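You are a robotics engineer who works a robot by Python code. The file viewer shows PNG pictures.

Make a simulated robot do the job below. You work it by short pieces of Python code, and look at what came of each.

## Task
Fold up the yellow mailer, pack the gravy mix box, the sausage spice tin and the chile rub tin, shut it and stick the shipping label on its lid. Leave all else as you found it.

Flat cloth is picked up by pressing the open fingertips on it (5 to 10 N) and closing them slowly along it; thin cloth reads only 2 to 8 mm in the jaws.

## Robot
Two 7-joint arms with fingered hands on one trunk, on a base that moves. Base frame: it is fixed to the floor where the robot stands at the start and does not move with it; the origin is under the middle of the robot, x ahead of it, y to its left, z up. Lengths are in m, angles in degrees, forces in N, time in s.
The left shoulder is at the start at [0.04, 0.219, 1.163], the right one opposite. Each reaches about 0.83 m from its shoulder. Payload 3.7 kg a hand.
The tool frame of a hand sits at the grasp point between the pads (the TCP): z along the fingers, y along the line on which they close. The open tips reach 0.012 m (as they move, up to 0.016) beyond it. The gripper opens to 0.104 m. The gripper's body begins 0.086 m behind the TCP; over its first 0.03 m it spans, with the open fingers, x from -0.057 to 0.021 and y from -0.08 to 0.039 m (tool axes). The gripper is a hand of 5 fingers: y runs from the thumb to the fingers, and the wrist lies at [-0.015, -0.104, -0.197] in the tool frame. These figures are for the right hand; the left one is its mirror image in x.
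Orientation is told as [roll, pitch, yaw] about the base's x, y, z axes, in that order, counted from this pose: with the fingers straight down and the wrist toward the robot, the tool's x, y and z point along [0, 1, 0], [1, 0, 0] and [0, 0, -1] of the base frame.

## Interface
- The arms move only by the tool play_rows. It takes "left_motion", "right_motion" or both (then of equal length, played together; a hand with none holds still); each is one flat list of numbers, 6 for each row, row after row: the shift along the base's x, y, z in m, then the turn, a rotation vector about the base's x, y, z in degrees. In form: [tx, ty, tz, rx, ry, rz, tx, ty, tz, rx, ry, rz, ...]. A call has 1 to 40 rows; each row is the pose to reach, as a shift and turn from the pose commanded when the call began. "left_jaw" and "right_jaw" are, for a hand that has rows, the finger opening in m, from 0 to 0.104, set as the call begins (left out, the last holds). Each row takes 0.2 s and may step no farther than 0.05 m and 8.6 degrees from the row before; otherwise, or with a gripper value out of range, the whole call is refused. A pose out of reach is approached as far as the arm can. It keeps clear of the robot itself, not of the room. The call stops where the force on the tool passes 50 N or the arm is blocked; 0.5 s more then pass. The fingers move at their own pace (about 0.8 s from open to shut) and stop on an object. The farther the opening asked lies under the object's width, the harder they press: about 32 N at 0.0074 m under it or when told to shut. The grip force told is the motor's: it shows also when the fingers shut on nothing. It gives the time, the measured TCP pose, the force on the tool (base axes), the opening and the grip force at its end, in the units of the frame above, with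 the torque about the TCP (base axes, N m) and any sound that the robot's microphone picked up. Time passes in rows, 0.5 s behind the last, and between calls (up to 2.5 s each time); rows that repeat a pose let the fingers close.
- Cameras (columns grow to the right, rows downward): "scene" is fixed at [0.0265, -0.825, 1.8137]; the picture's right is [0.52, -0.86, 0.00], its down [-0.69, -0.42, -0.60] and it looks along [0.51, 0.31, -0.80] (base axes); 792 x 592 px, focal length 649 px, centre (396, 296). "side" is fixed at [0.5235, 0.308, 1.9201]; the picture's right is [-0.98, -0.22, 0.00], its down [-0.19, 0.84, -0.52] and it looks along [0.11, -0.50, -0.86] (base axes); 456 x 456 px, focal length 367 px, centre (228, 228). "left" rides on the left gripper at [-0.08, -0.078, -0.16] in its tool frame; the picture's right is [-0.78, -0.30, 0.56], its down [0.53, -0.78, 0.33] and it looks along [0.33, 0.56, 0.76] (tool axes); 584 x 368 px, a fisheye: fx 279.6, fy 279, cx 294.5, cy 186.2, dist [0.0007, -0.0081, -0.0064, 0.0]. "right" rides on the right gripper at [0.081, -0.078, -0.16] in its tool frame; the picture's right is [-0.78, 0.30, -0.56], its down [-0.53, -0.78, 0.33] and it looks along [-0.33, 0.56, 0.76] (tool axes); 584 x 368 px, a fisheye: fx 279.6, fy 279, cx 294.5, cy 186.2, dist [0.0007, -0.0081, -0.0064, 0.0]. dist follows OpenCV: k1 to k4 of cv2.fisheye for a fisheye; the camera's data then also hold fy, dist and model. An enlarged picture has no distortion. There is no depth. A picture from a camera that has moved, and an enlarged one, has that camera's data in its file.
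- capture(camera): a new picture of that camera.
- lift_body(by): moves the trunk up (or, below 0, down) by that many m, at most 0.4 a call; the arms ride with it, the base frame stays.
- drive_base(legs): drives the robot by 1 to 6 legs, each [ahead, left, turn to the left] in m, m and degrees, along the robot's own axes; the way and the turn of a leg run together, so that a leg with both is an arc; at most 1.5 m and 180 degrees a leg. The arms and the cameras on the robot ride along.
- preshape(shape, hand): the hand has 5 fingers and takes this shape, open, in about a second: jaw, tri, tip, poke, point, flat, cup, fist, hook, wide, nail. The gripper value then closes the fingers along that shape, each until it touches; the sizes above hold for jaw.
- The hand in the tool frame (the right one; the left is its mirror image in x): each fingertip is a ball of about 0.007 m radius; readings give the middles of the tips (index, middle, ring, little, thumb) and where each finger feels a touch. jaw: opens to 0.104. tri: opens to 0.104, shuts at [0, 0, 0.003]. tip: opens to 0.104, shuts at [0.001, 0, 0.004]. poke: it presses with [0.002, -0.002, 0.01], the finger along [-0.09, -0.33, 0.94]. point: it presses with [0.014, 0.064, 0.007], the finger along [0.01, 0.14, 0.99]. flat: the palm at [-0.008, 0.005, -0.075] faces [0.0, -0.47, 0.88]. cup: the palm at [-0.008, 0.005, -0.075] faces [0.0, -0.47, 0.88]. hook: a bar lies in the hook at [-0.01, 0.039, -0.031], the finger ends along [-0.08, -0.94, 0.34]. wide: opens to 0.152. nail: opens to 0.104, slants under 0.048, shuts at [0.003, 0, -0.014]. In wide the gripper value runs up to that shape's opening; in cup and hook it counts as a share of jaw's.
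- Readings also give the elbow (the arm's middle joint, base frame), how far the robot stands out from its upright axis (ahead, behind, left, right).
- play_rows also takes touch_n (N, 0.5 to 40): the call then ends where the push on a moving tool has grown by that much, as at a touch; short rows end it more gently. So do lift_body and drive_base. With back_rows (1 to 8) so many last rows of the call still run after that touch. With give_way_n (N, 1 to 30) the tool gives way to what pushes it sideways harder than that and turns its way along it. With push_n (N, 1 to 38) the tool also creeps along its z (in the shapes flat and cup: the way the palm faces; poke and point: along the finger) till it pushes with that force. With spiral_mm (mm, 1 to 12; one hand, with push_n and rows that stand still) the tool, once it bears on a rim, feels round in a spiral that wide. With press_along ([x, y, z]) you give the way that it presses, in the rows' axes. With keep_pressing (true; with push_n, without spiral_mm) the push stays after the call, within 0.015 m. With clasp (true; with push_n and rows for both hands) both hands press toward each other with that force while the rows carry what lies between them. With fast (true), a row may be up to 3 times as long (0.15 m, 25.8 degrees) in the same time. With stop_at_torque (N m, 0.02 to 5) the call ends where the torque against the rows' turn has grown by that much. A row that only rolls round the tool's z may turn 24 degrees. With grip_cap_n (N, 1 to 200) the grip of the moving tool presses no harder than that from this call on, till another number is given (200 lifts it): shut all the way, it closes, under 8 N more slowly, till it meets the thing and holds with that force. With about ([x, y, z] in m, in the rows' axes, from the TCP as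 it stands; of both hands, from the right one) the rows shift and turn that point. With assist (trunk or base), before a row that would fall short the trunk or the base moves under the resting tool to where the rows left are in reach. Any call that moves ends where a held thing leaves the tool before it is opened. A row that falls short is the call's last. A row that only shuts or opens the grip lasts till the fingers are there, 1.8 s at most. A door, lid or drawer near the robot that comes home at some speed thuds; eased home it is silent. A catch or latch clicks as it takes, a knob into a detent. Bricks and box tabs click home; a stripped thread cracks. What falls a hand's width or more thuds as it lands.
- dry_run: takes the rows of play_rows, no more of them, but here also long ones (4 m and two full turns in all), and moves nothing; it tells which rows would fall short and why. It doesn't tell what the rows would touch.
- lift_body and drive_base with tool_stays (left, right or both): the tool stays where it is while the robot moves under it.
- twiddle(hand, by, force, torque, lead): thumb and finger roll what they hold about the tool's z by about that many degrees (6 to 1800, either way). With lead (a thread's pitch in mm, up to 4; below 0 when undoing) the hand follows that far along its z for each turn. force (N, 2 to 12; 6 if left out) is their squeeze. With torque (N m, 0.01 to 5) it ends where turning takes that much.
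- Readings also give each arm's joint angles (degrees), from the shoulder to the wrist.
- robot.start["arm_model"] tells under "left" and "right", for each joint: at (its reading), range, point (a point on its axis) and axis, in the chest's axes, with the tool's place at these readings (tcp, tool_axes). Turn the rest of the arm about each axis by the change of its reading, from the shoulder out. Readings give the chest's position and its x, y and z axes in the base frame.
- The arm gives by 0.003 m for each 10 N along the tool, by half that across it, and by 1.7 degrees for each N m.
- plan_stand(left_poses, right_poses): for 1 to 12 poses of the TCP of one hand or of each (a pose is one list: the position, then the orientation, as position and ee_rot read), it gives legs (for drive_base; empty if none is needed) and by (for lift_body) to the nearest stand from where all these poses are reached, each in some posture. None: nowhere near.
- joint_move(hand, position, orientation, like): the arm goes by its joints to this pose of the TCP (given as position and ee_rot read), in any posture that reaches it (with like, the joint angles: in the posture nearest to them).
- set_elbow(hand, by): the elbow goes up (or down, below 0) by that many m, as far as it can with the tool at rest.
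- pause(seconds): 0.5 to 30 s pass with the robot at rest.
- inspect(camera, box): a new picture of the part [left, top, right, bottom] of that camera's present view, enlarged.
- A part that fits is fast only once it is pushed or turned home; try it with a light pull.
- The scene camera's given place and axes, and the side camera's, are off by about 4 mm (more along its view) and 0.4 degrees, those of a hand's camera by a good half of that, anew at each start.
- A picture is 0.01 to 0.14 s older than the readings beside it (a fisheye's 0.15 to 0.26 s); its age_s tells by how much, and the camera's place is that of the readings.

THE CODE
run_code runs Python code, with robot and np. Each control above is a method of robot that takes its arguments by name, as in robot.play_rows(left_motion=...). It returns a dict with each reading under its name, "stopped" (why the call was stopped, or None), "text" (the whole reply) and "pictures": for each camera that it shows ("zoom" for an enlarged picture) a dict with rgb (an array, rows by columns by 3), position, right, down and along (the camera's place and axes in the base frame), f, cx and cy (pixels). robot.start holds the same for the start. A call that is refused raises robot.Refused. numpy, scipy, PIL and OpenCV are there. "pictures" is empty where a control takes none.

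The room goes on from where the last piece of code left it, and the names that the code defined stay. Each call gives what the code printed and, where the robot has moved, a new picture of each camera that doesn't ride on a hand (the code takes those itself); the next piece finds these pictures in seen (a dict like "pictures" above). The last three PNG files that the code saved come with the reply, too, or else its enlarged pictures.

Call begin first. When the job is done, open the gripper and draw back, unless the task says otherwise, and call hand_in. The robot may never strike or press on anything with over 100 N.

Request:
begin()

```text
The code runs in /workdir/runs/start0.
time_s: 0.0
left_position: [0.426, -0.0069, 1.0999]
left_ee_rot: [0.2, 0.2, 0.1]
left_contact_force: [0.7, 1.2, -0.1]
left_torque: [0.03, -0.01, 0.05]
left_gripper_width: 0.1037
left_finger_force: 0.1
left_shape: jaw
left_fingertips: [[-0.0059, 0.0579, 0.0037], [0.0109, 0.059, 0.0046], [0.0276, 0.0602, -0.0001], [0.0436, 0.057, -0.0192], [0.0, -0.0588, 0.0022]]
left_joint angles: [91.7, 13.6, -64.8, 111.8, 61.2, -114.6, 84.0]
left_elbow: [0.3525, 0.2766, 1.1806]
right_position: [0.326, -0.4526, 1.0649]
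right_ee_rot: [0.1, 0.1, 0.1]
right_contact_force: [-0.4, -0.4, 0.5]
right_torque: [-0.02, 0.0, -0.03]
right_gripper_width: 0.1035
right_finger_force: 0.0
right_shape: jaw
right_fingertips: [[0.0062, 0.0587, 0.0027], [-0.0112, 0.059, 0.004], [-0.028, 0.0588, 0.0001], [-0.0434, 0.0579, -0.019], [0.0005, -0.0594, 0.0013]]
right_joint angles: [-13.5, 66.2, 56.4, 124.1, 79.5, -101.1, 13.8]
right_elbow: [0.0259, -0.5169, 1.0486]
trunk travel left (down, up): [-0.4, 0.071]
robot x, y, heading: [-0.002, -0.0011, 0.1]
stands out: [0.502, 0.344, 0.34, 0.584]
chest position: [0.0009, -0.0026, 1.1639]
chest axes: [[1.0, 0.0, -0.0012], [0.0, 1.0, 0.002], [0.0012, -0.002, 1.0]]
at 0 s; pictures: scene, side
```

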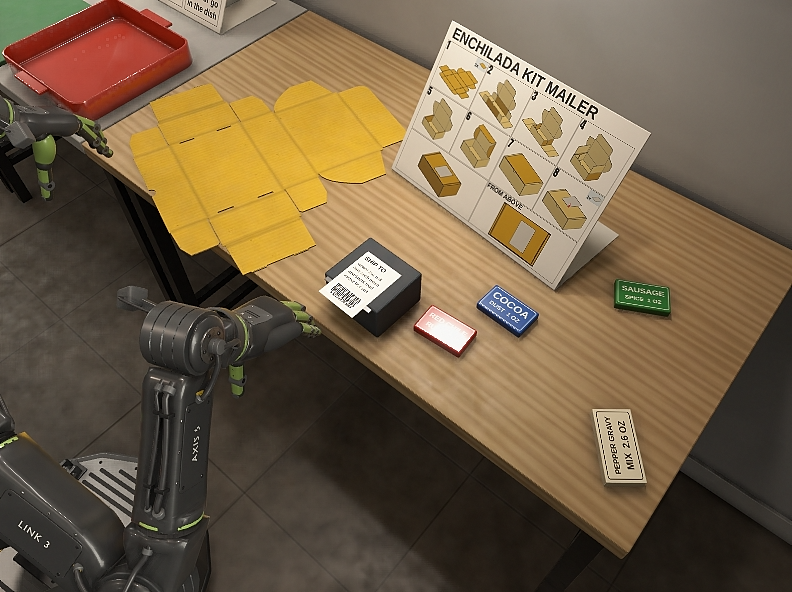

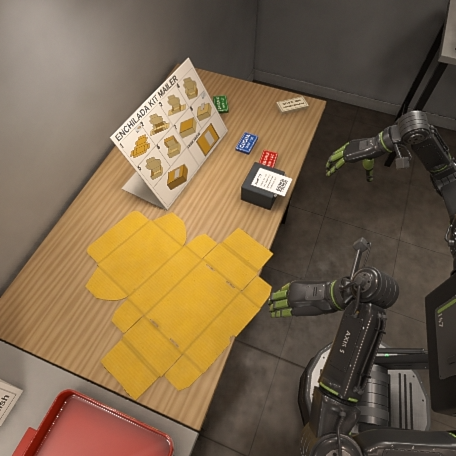

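```python
from PIL import Image
import json
def save(p,name): Image.fromarray(np.asarray(p['rgb']).astype(np.uint8)).save(name)
r=robot.inspect(camera='scene',box=[390,15,660,295]); save(r['pictures']['zoom'],'a.png')
print(r['text'])
r=robot.inspect(camera='scene',box=[115,65,415,290]); save(r['pictures']['zoom'],'b.png')
r=robot.inspect(camera='side',box=[70,195,290,415]); save(r['pictures']['zoom'],'c.png')
print({k:v for k,v in r['pictures']['zoom'].items() if k!='rgb'}, r['pictures']['zoom']['rgb'].shape)
print(robot.start.keys())
print(robot.start['arm_model'])
```

```text
2.11 times; it has an f, cx and cy of its own
{'position': array([0.5235, 0.308 , 1.9201]), 'right': array([-0.9757, -0.2192,  0.    ]), 'down': array([-0.1877,  0.8352, -0.5169]), 'along': array([ 0.1133, -0.5043, -0.856 ]), 'f': 761.6, 'cx': 327.5, 'cy': 68.4, 'age_s': 0.041} (456, 456, 3)
dict_keys(['stopped', 'text', 'time_s', 'left_position', 'left_ee_rot', 'left_contact_force', 'left_torque', 'left_gripper_width', 'left_finger_force', 'left_shape', 'left_fingertips', 'left_joint angles', 'left_elbow', 'right_position', 'right_ee_rot', 'right_contact_force', 'right_torque', 'right_gripper_width', 'right_finger_force', 'right_shape', 'right_fingertips', 'right_joint angles', 'right_elbow', 'trunk travel left (down, up)', 'robot x, y, heading', 'stands out', 'chest position', 'chest axes', 'pictures', 'arm_model'])
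{'left': {'at': [91.73, 13.65, -64.83, 111.82, 61.25, -114.57, 84.05], 'range': [[-66.0, 170.0], [-23.0, 147.0], [-147.0, 147.0], [2.0, 144.0], [-164.0, 164.0], [-115.0, 115.0], [-172.0, 172.0]], 'point': [[0.0386, 0.1529, 0.0003], [0.0386, 0.2215, 0.0002], [0.1311, 0.2439, 0.0031], [0.3507, 0.2788, 0.0184], [0.3538, 0.192, 0.0588], [0.3189, 0.0121, 0.1368], [0.3521, 0.012, 0.0929]], 'axis': [[0.0, -1.0, 0.002], [-0.0314, 0.002, 0.9995], [-0.9713, -0.236, -0.0301], [0.1287, -0.4151, -0.9006], [0.1753, 0.9034, -0.3913], [-0.7938, -0.1054, -0.599], [-0.6025, 0.0023, 0.7981]], 'slides': [False, False, False, False, False, False, False], 'tcp': [0.4236, -0.0035, -0.0604], 'tool_axes': [[0.0, 1.0, -0.0029], [1.0, 0.0, 0.0009], [0.0009, -0.0029, -1.0]]}, 'right': {'at': [-13.45, 66.21, 56.43, 124.13, 79.46, -101.13, 13.8], 'range': [[-66.0, 170.0], [-23.0, 147.0], [-147.0, 147.0], [2.0, 144.0], [-164.0, 164.0], [-115.0, 115.0], [-172.0, 172.0]], 'point': [[0.0386, -0.1483, 0.0009], [0.0386, -0.2168, 0.0011], [0.0298, -0.304, -0.0361], [0.0233, -0.514, -0.1106], [0.0901, -0.5108, -0.0419], [0.2183, -0.4637, 0.1029], [0.2514, -0.4637, 0.0591]], 'axis': [[0.0, -1.0, 0.002], [-0.9728, 0.0005, 0.2315], [-0.0934, -0.9158, -0.3907], [-0.6935, -0.2217, 0.6855], [0.6438, 0.2366, 0.7277], [0.1912, -0.9706, 0.1464], [0.6028, -0.0016, -0.7979]], 'slides': [False, False, False, False, False, False, False], 'tcp': [0.3229, -0.4491, -0.0942], 'tool_axes': [[-0.001, 1.0, -0.0027], [1.0, 0.001, 0.0012], [0.0012, -0.0027, -1.0]]}}
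at 0 s; pictures: a.png, b.png, c.png
```

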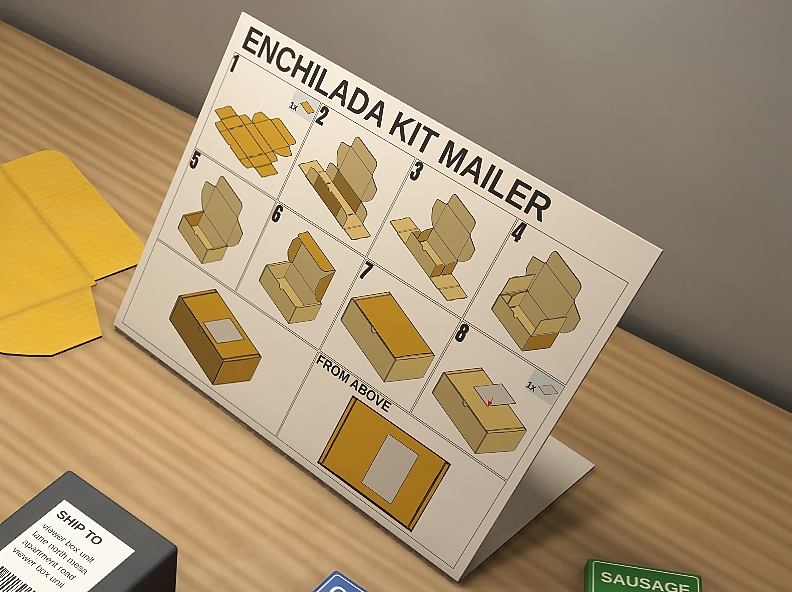

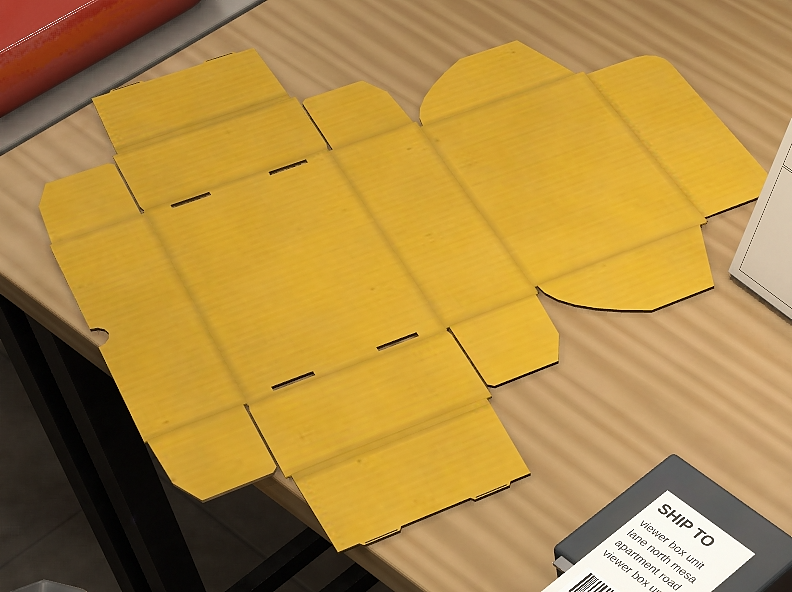

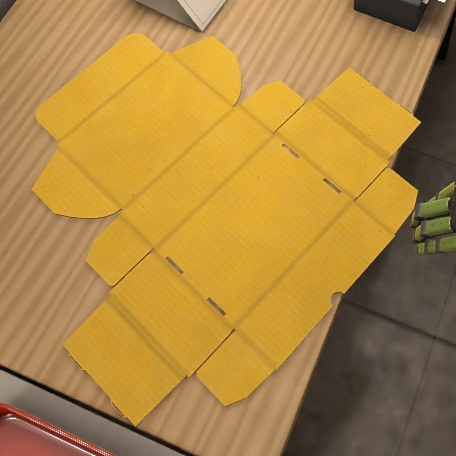

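```python
r=robot.inspect(camera='scene',box=[430,40,562,139]); save(r['pictures']['zoom'],'a.png')
r=robot.inspect(camera='scene',box=[500,90,632,189]); save(r['pictures']['zoom'],'b.png')
r=robot.inspect(camera='scene',box=[405,90,545,195]); save(r['pictures']['zoom'],'c.png')
```

```text
at 0 s; pictures: a.png, b.png, c.png
```

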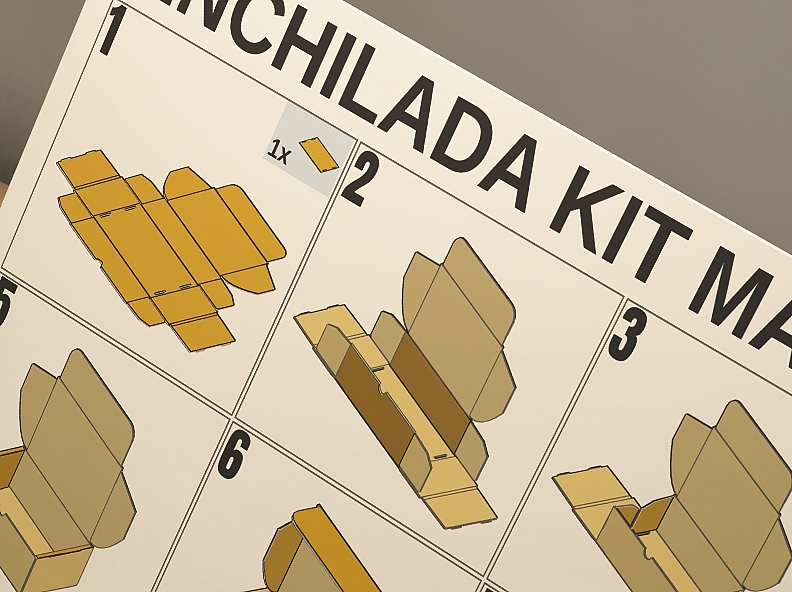

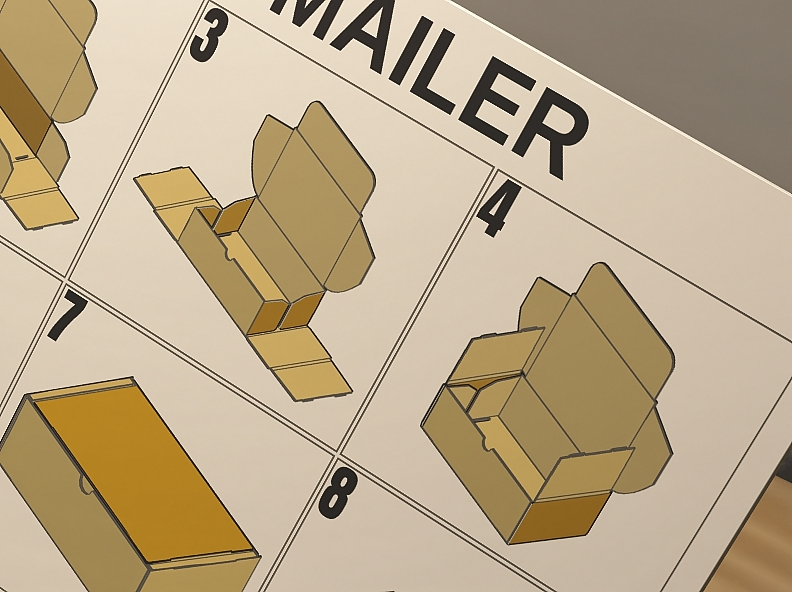

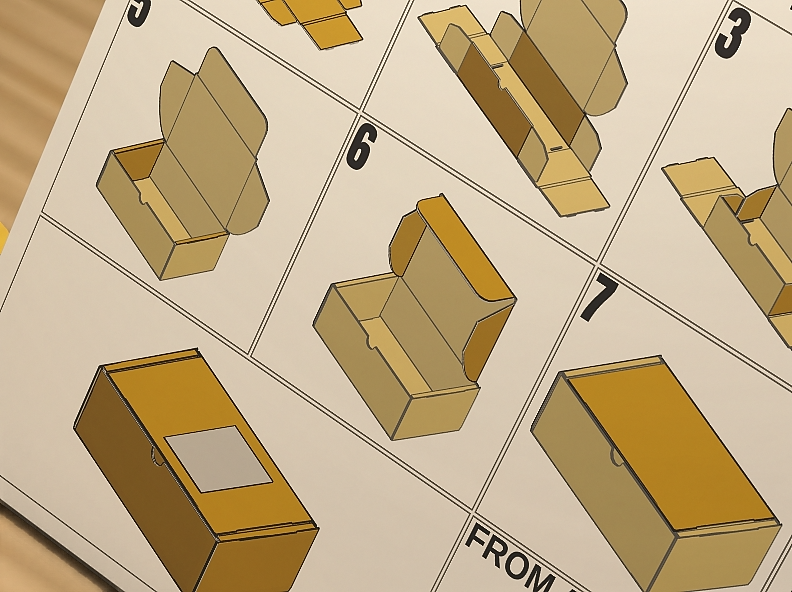

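```python
r=robot.inspect(camera='scene',box=[470,160,620,272]); save(r['pictures']['zoom'],'a.png')
r=robot.inspect(camera='scene',box=[305,225,545,365]); save(r['pictures']['zoom'],'b.png')
r=robot.inspect(camera='side',box=[200,85,325,215]); save(r['pictures']['zoom'],'c.png')
```

```text
at 0 s; pictures: a.png, b.png, c.png
```

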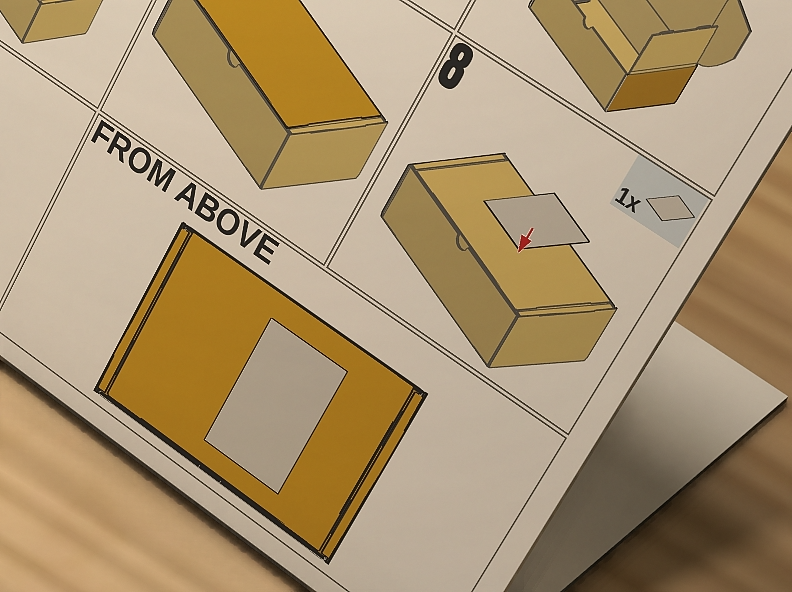

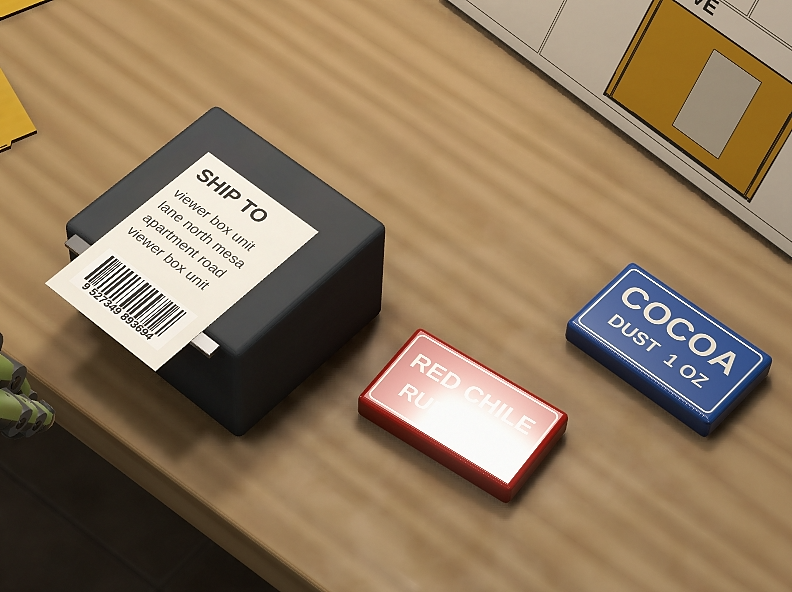

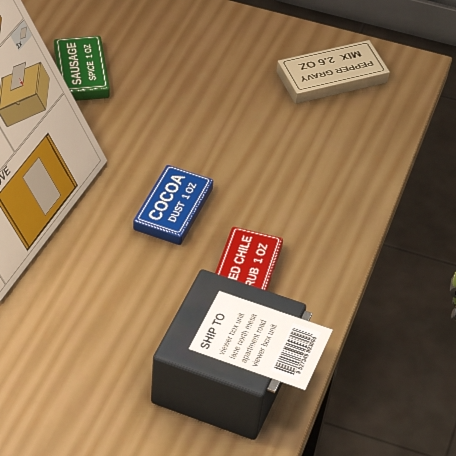

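```python
import cv2
def ray(p,u,v):
    if 'dist' in p and p.get('dist') is not None and np.any(np.abs(p['dist'])>0):
        K=np.array([[p['f'],0,p['cx']],[0,p.get('fy',p['f']),p['cy']],[0,0,1.]])
        xy=cv2.fisheye.undistortPoints(np.array([[[u,v]]],float),K,np.array(p['dist'],float)).ravel()
    else: xy=[(u-p['cx'])/p['f'],(v-p['cy'])/p['f']]
    d=np.array(p['right'])*xy[0]+np.array(p['down'])*xy[1]+np.array(p['along'])
    return np.array(p['position']),d/np.linalg.norm(d)
def onz(p,u,v,z):
    o,d=ray(p,u,v); return o+d*(z-o[2])/d[2]
def tri(*obs):
    A=np.zeros((3,3));b=np.zeros(3);rs=[]
    for p,u,v in obs:
        o,d=ray(p,u,v);M=np.eye(3)-np.outer(d,d);A+=M;b+=M@o;rs.append((o,M))
    X=np.linalg.solve(A,b); return X,[round(float(np.linalg.norm(M@(X-o))),4) for o,M in rs]
def proj(p,X):
    X=np.atleast_2d(X)-np.array(p['position'])
    c=np.stack([X@np.array(p['right']),X@np.array(p['down']),X@np.array(p['along'])],1)
    if 'dist' in p and p.get('dist') is not None and np.any(np.abs(p['dist'])>0):
        r=np.hypot(c[:,0],c[:,1])+1e-12; th=np.arctan2(r,c[:,2]); k=p['dist']
        td=th*(1+k[0]*th**2+k[1]*th**4+k[2]*th**6+k[3]*th**8)
        return np.stack([p['f']*td*c[:,0]/r+p['cx'],p.get('fy',p['f'])*td*c[:,1]/r+p['cy']],1)
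    return np.stack([p['f']*c[:,0]/c[:,2]+p['cx'],p['f']*c[:,1]/c[:,2]+p['cy']],1)
np.set_printoptions(precision=4,suppress=True,linewidth=150)
S0=robot.inspect(camera='scene',box=[115,65,415,290])['pictures']['zoom']
D0=robot.inspect(camera='side',box=[70,195,290,415])['pictures']['zoom']
pairs={'slotRF':((293,381),(332,185)),'slotRB':((397,341),(291,150)),'slotLF':((191,199),(216,306)),'slotLB':((288,167),(174,265)),
'Rfront corner':((338,551),(421,120)),'Rback corner':((530,474),(349,68)),'Lfront':((92,98),(135,425)),'Lback':((255,49),(64,346))}
for k,(a,b) in pairs.items(): print(k,*tri((S0,*a),(D0,*b)))
```

```text
slotRF [ 0.6063 -0.0957  0.9183] [0.0018, 0.0018]
slotRB [ 0.6763 -0.1354  0.9193] [0.001, 0.001]
slotLF [0.7162 0.1009 0.9218] [0.0013, 0.0013]
slotLB [0.7866 0.0616 0.921 ] [0.0009, 0.0009]
Rfront corner [ 0.5    -0.2246  0.9183] [0.0021, 0.0021]
Rback corner [ 0.6238 -0.2921  0.9143] [0.0007, 0.0007]
Lfront [0.7686 0.2563 0.9244] [0.0017, 0.0017]
Lback [0.8908 0.1887 0.9209] [0.0014, 0.0014]
at 0 s; pictures: 011_zoom.png, 012_zoom.png
```

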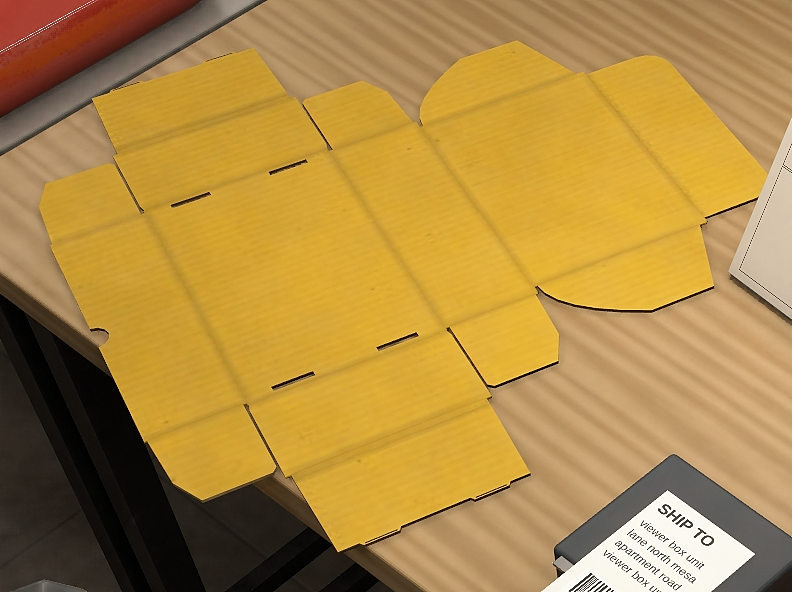

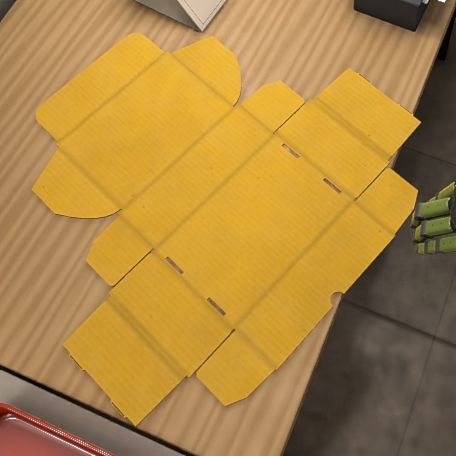

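```python
def rect(p,z,x0,x1,y0,y1,res=0.001,grid=0.05,origin=(0,0),ang=0,name=None):
    # image: up = +x, left = +y (in a frame at origin turned by ang)
    H=int(round((x1-x0)/res));W=int(round((y1-y0)/res))
    xs=x1-(np.arange(H)+.5)*res; ys=y1-(np.arange(W)+.5)*res
    XX,YY=np.meshgrid(xs,ys,indexing='ij'); c,s=np.cos(np.radians(ang)),np.sin(np.radians(ang))
    P=np.stack([origin[0]+c*XX-s*YY,origin[1]+s*XX+c*YY,np.full_like(XX,z)],-1).reshape(-1,3)
    uv=proj(p,P).reshape(H,W,2).astype(np.float32)
    im=cv2.remap(np.asarray(p['rgb']).astype(np.uint8),uv[...,0],uv[...,1],cv2.INTER_CUBIC)
    if grid:
        ov=im.copy()
        for gx in np.arange(np.ceil(x0/grid),np.floor(x1/grid)+1)*grid:
            r_=int(round((x1-gx)/res-.5)); cv2.line(ov,(0,r_),(W,r_),(0,255,255),1)
        for gy in np.arange(np.ceil(y0/grid),np.floor(y1/grid)+1)*grid:
            c_=int(round((y1-gy)/res-.5)); cv2.line(ov,(c_,0),(c_,H),(0,255,255),1)
        im=cv2.addWeighted(ov,.3,im,.7,0)
        for gx in np.arange(np.ceil(x0/grid),np.floor(x1/grid)+1)*grid:
            r_=int(round((x1-gx)/res)); cv2.putText(im,'%.2f'%gx,(2,r_-2),0,.4,(255,255,255),1)
        for gy in np.arange(np.ceil(y0/grid),np.floor(y1/grid)+1)*grid:
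            c_=int(round((y1-gy)/res)); cv2.putText(im,'%.2f'%gy,(c_+2,12),0,.35,(255,255,255),1)
    if name: Image.fromarray(im).save(name)
    return im
SC=robot.capture(camera='scene')['pictures']['scene']; SD=robot.capture(camera='side')['pictures']['side']
rect(SC,0.918,0.35,1.25,-1.15,0.5,res=0.0014,grid=0.1,name='a.png')
org=(0.6964,-0.0172); ang=-29.3
rect(S0,0.92,-0.2,0.42,-0.3,0.3,res=0.0006,origin=org,ang=ang,name='b.png')
rect(D0,0.92,-0.2,0.42,-0.3,0.3,res=0.0006,origin=org,ang=ang,name='c.png')
```

```text
at 0 s; pictures: a.png, b.png, c.png
```

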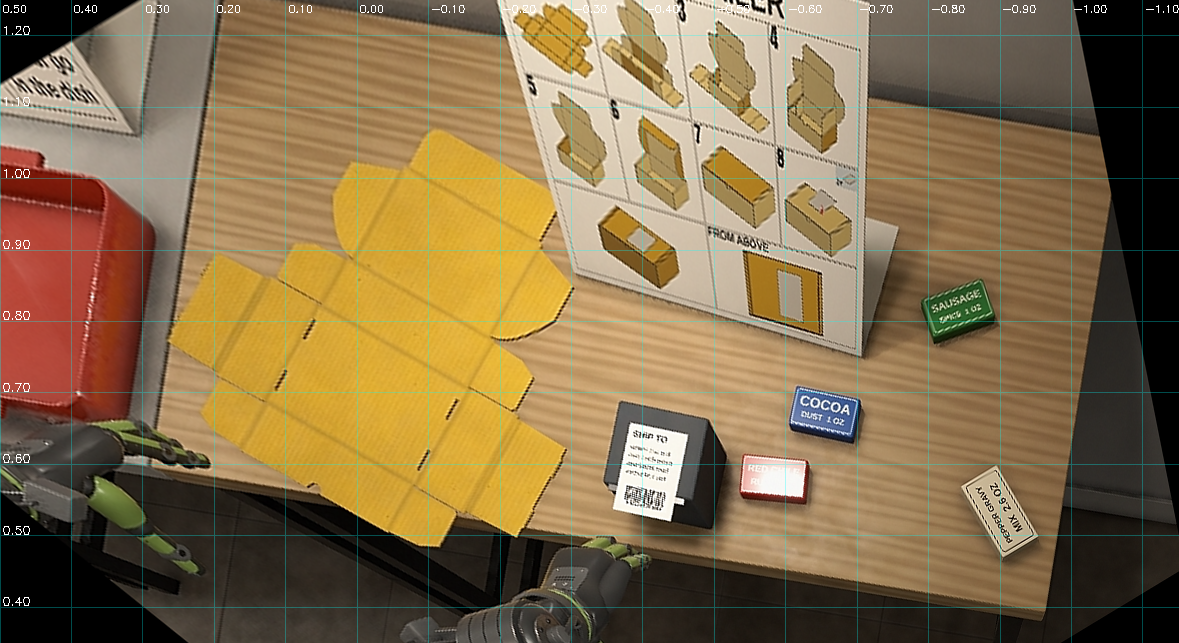

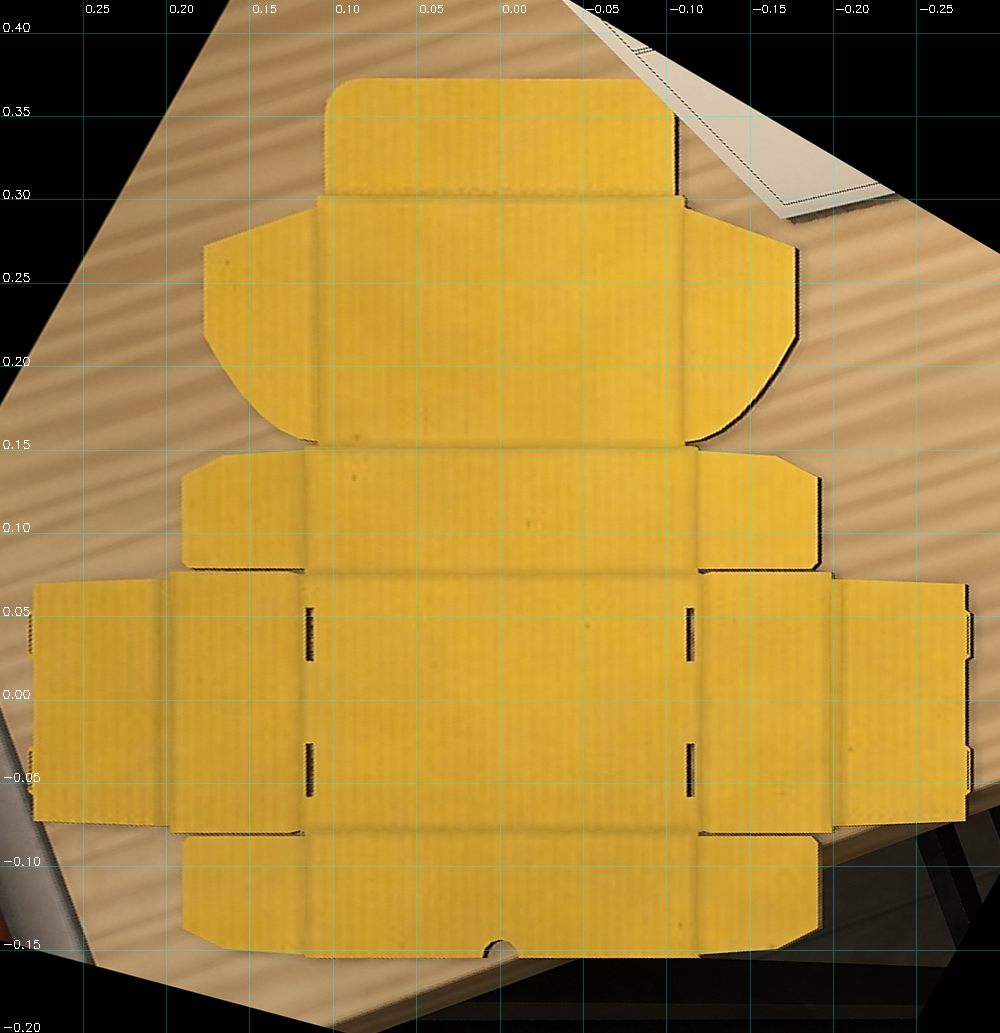

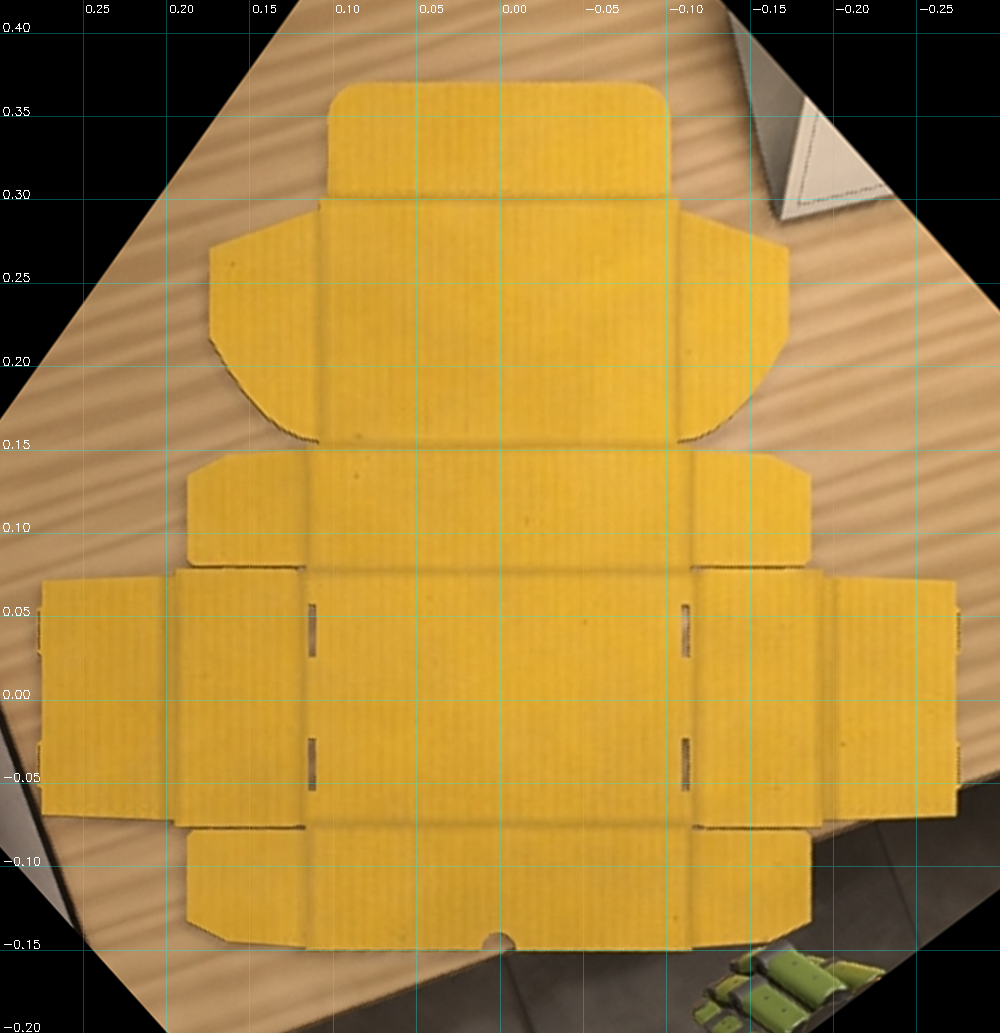

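```python
import time
L0=robot.capture(camera='left')['pictures']['left'];R0=robot.capture(camera='right')['pictures']['right']
print({k:v for k,v in L0.items() if k!='rgb'})
Image.fromarray(np.vstack([L0['rgb'],R0['rgb']])).resize((876,1104)).save('a.png')
r=robot.inspect(camera='scene',box=[190,270,350,410]); save(r['pictures']['zoom'],'b.png')
r=robot.inspect(camera='scene',box=[0,0,320,130]); save(r['pictures']['zoom'],'c.png')
print([m for m in dir(robot) if not m.startswith('_')])
```

```text
{'position': array([ 0.3495, -0.0877,  1.2602]), 'right': array([-0.2957, -0.7759, -0.5573]), 'down': array([-0.7778,  0.5342, -0.331 ]), 'along': array([ 0.5545,  0.3356, -0.7615]), 'f': 279.6, 'cx': 294.5, 'cy': 186.2, 'fy': 279.0, 'dist': array([ 0.0007, -0.0081, -0.0064,  0.    ]), 'model': 'fisheye', 'age_s': 0.233}
['Refused', 'start']
at 0 s; pictures: a.png, b.png, c.png
```

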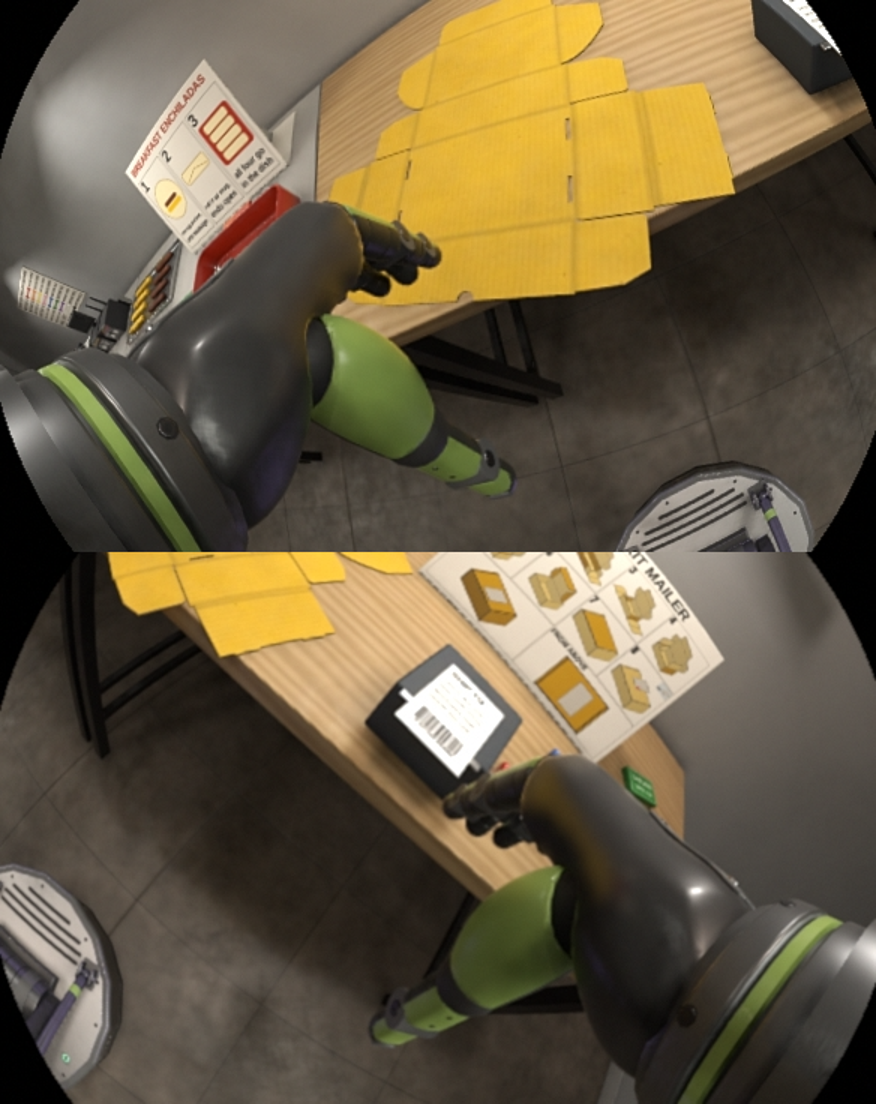

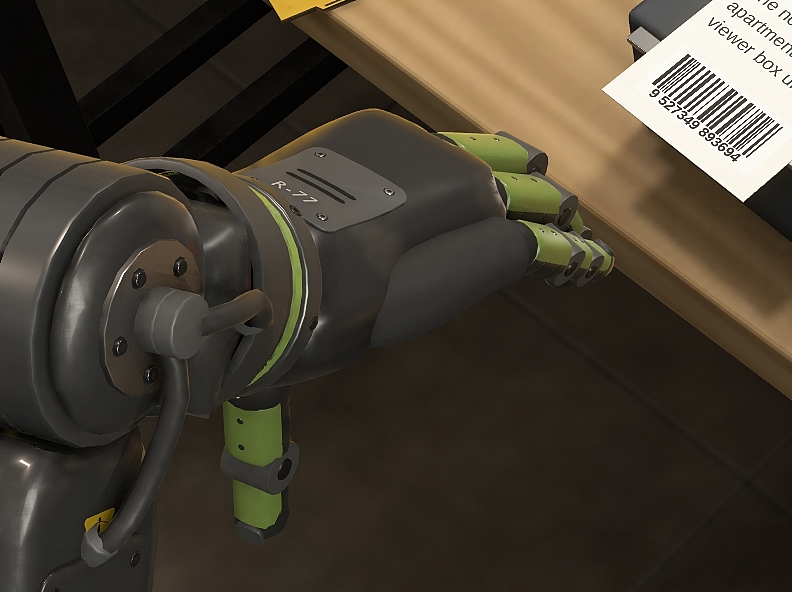

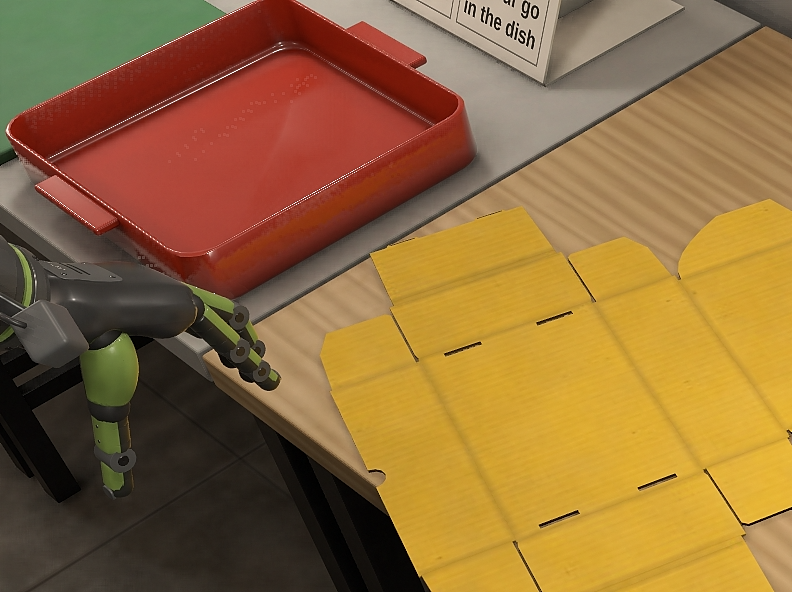

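```python
from scipy.spatial.transform import Rotation as Rot
RB=np.array([[0,1,0],[1,0,0],[0,0,-1.]])
def RPY(r,p,y): return Rot.from_euler('xyz',[r,p,y],degrees=True).as_matrix()@RB
def toRPY(R): return Rot.from_matrix(R@RB.T).as_euler('xyz',degrees=True)
def rv(axis,deg): a=np.array(axis,float); return Rot.from_rotvec(a/np.linalg.norm(a)*np.radians(deg)).as_matrix()
ST=dict(robot.start)
def upd(r):
    for k,v in r.items():
        if k not in('pictures',): ST[k]=v
    return r
def pose(h): return np.array(ST[h+'_position'],float),RPY(*ST[h+'_ee_rot'])
def shape(h,s):
    r=upd(robot.preshape(shape=s,hand=h)); return r
ims=[];SH={}
for s in ['poke','point','flat','hook','nail','tip']:
    r=shape('right',s)
    print(s,r['right_fingertips'],r['right_gripper_width'],r['right_position'])
    a=robot.capture(camera='right')['pictures']['right']
    b=robot.inspect(camera='scene',box=[200,270,360,410])['pictures']['zoom']
    SH[s]=(a,b)
    bb=cv2.resize(b['rgb'],(int(368*b['rgb'].shape[1]/b['rgb'].shape[0]),368))
    ims.append(np.hstack([a['rgb'],bb]))
Image.fromarray(np.vstack(ims[:3])).save('a.png');Image.fromarray(np.vstack(ims[3:])).save('b.png')
print(r['text'])
```

```text
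poke [[0.001, 0.0059, 0.0056], [-0.0095, -0.0045, -0.0449], [-0.0247, -0.0068, -0.0518], [-0.0382, -0.01, -0.0571], [0.0114, 0.0012, -0.0372]] 0.0002 [0.3256, -0.453, 1.0651]
point [[0.0146, 0.0659, -0.002], [-0.0101, -0.0076, -0.0551], [-0.0252, -0.0116, -0.0567], [-0.0378, -0.0107, -0.0625], [0.0181, 0.033, -0.0278]] 0.0002 [0.3256, -0.453, 1.0651]
flat [[0.0112, 0.0939, -0.0216], [-0.0102, 0.102, -0.0152], [-0.0312, 0.0886, -0.0151], [-0.0569, 0.0657, -0.0262], [0.0412, 0.057, -0.0466]] 0.0963 [0.3258, -0.453, 1.0649]
hook [[0.008, 0.0334, -0.0164], [-0.0099, 0.0392, -0.0089], [-0.0291, 0.0346, -0.0136], [-0.0481, 0.025, -0.0266], [0.0487, 0.0491, -0.0416]] 0.0399 [0.3257, -0.453, 1.065]
nail [[0.0007, 0.0586, 0.0028], [-0.0087, -0.0028, -0.0451], [-0.0256, -0.0066, -0.0506], [-0.037, -0.0072, -0.058], [0.0039, -0.0551, 0.003]] 0.099 [0.3256, -0.453, 1.065]
tip [[0.0008, 0.0575, 0.0032], [-0.0086, -0.0029, -0.047], [-0.0243, -0.007, -0.055], [-0.0356, -0.0075, -0.0625], [-0.0004, -0.0595, 0.0022]] 0.0966 [0.3257, -0.453, 1.065]
time_s: 6.8
left_position: [0.4259, -0.0072, 1.0999]
left_ee_rot: [0.2, 0.2, 0.1]
left_contact_force: [0.1, -0.8, -1.1]
left_torque: [0.01, 0.0, 0.0]
left_gripper_width: 0.1037
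left_finger_force: 0.0
left_shape: jaw
left_fingertips: [[-0.0059, 0.0579, 0.0037], [0.0109, 0.059, 0.0046], [0.0276, 0.0602, -0.0001], [0.0436, 0.057, -0.0192], [0.0, -0.0588, 0.0022]]
left_joint angles: [91.8, 13.6, -64.8, 111.7, 61.3, -114.6, 84.0]
left_elbow: [0.3525, 0.2766, 1.1806]
right_position: [0.3257, -0.453, 1.065]
right_ee_rot: [0.1, 0.1, 0.1]
right_contact_force: [0.1, 0.3, 0.5]
right_torque: [0.02, 0.01, 0.0]
right_gripper_width: 0.0966
right_finger_force: 0.1
right_shape: tip
right_fingertips: [[0.0008, 0.0575, 0.0032], [-0.0086, -0.0029, -0.047], [-0.0243, -0.007, -0.055], [-0.0356, -0.0075, -0.0625], [-0.0004, -0.0595, 0.0022]]
right_joint angles: [-13.4, 66.2, 56.5, 124.0, 79.5, -101.2, 13.7]
right_elbow: [0.0259, -0.5169, 1.0486]
trunk travel left (down, up): [-0.4, 0.071]
robot x, y, heading: [-0.002, -0.0011, 0.1]
stands out: [0.502, 0.344, 0.339, 0.583]
chest position: [0.0008, -0.0026, 1.1639]
chest axes: [[1.0, 0.0, -0.0012], [0.0, 1.0, 0.002], [0.0012, -0.002, 1.0]]
at 7 s; pictures: scene, side, a.png, b.png
```

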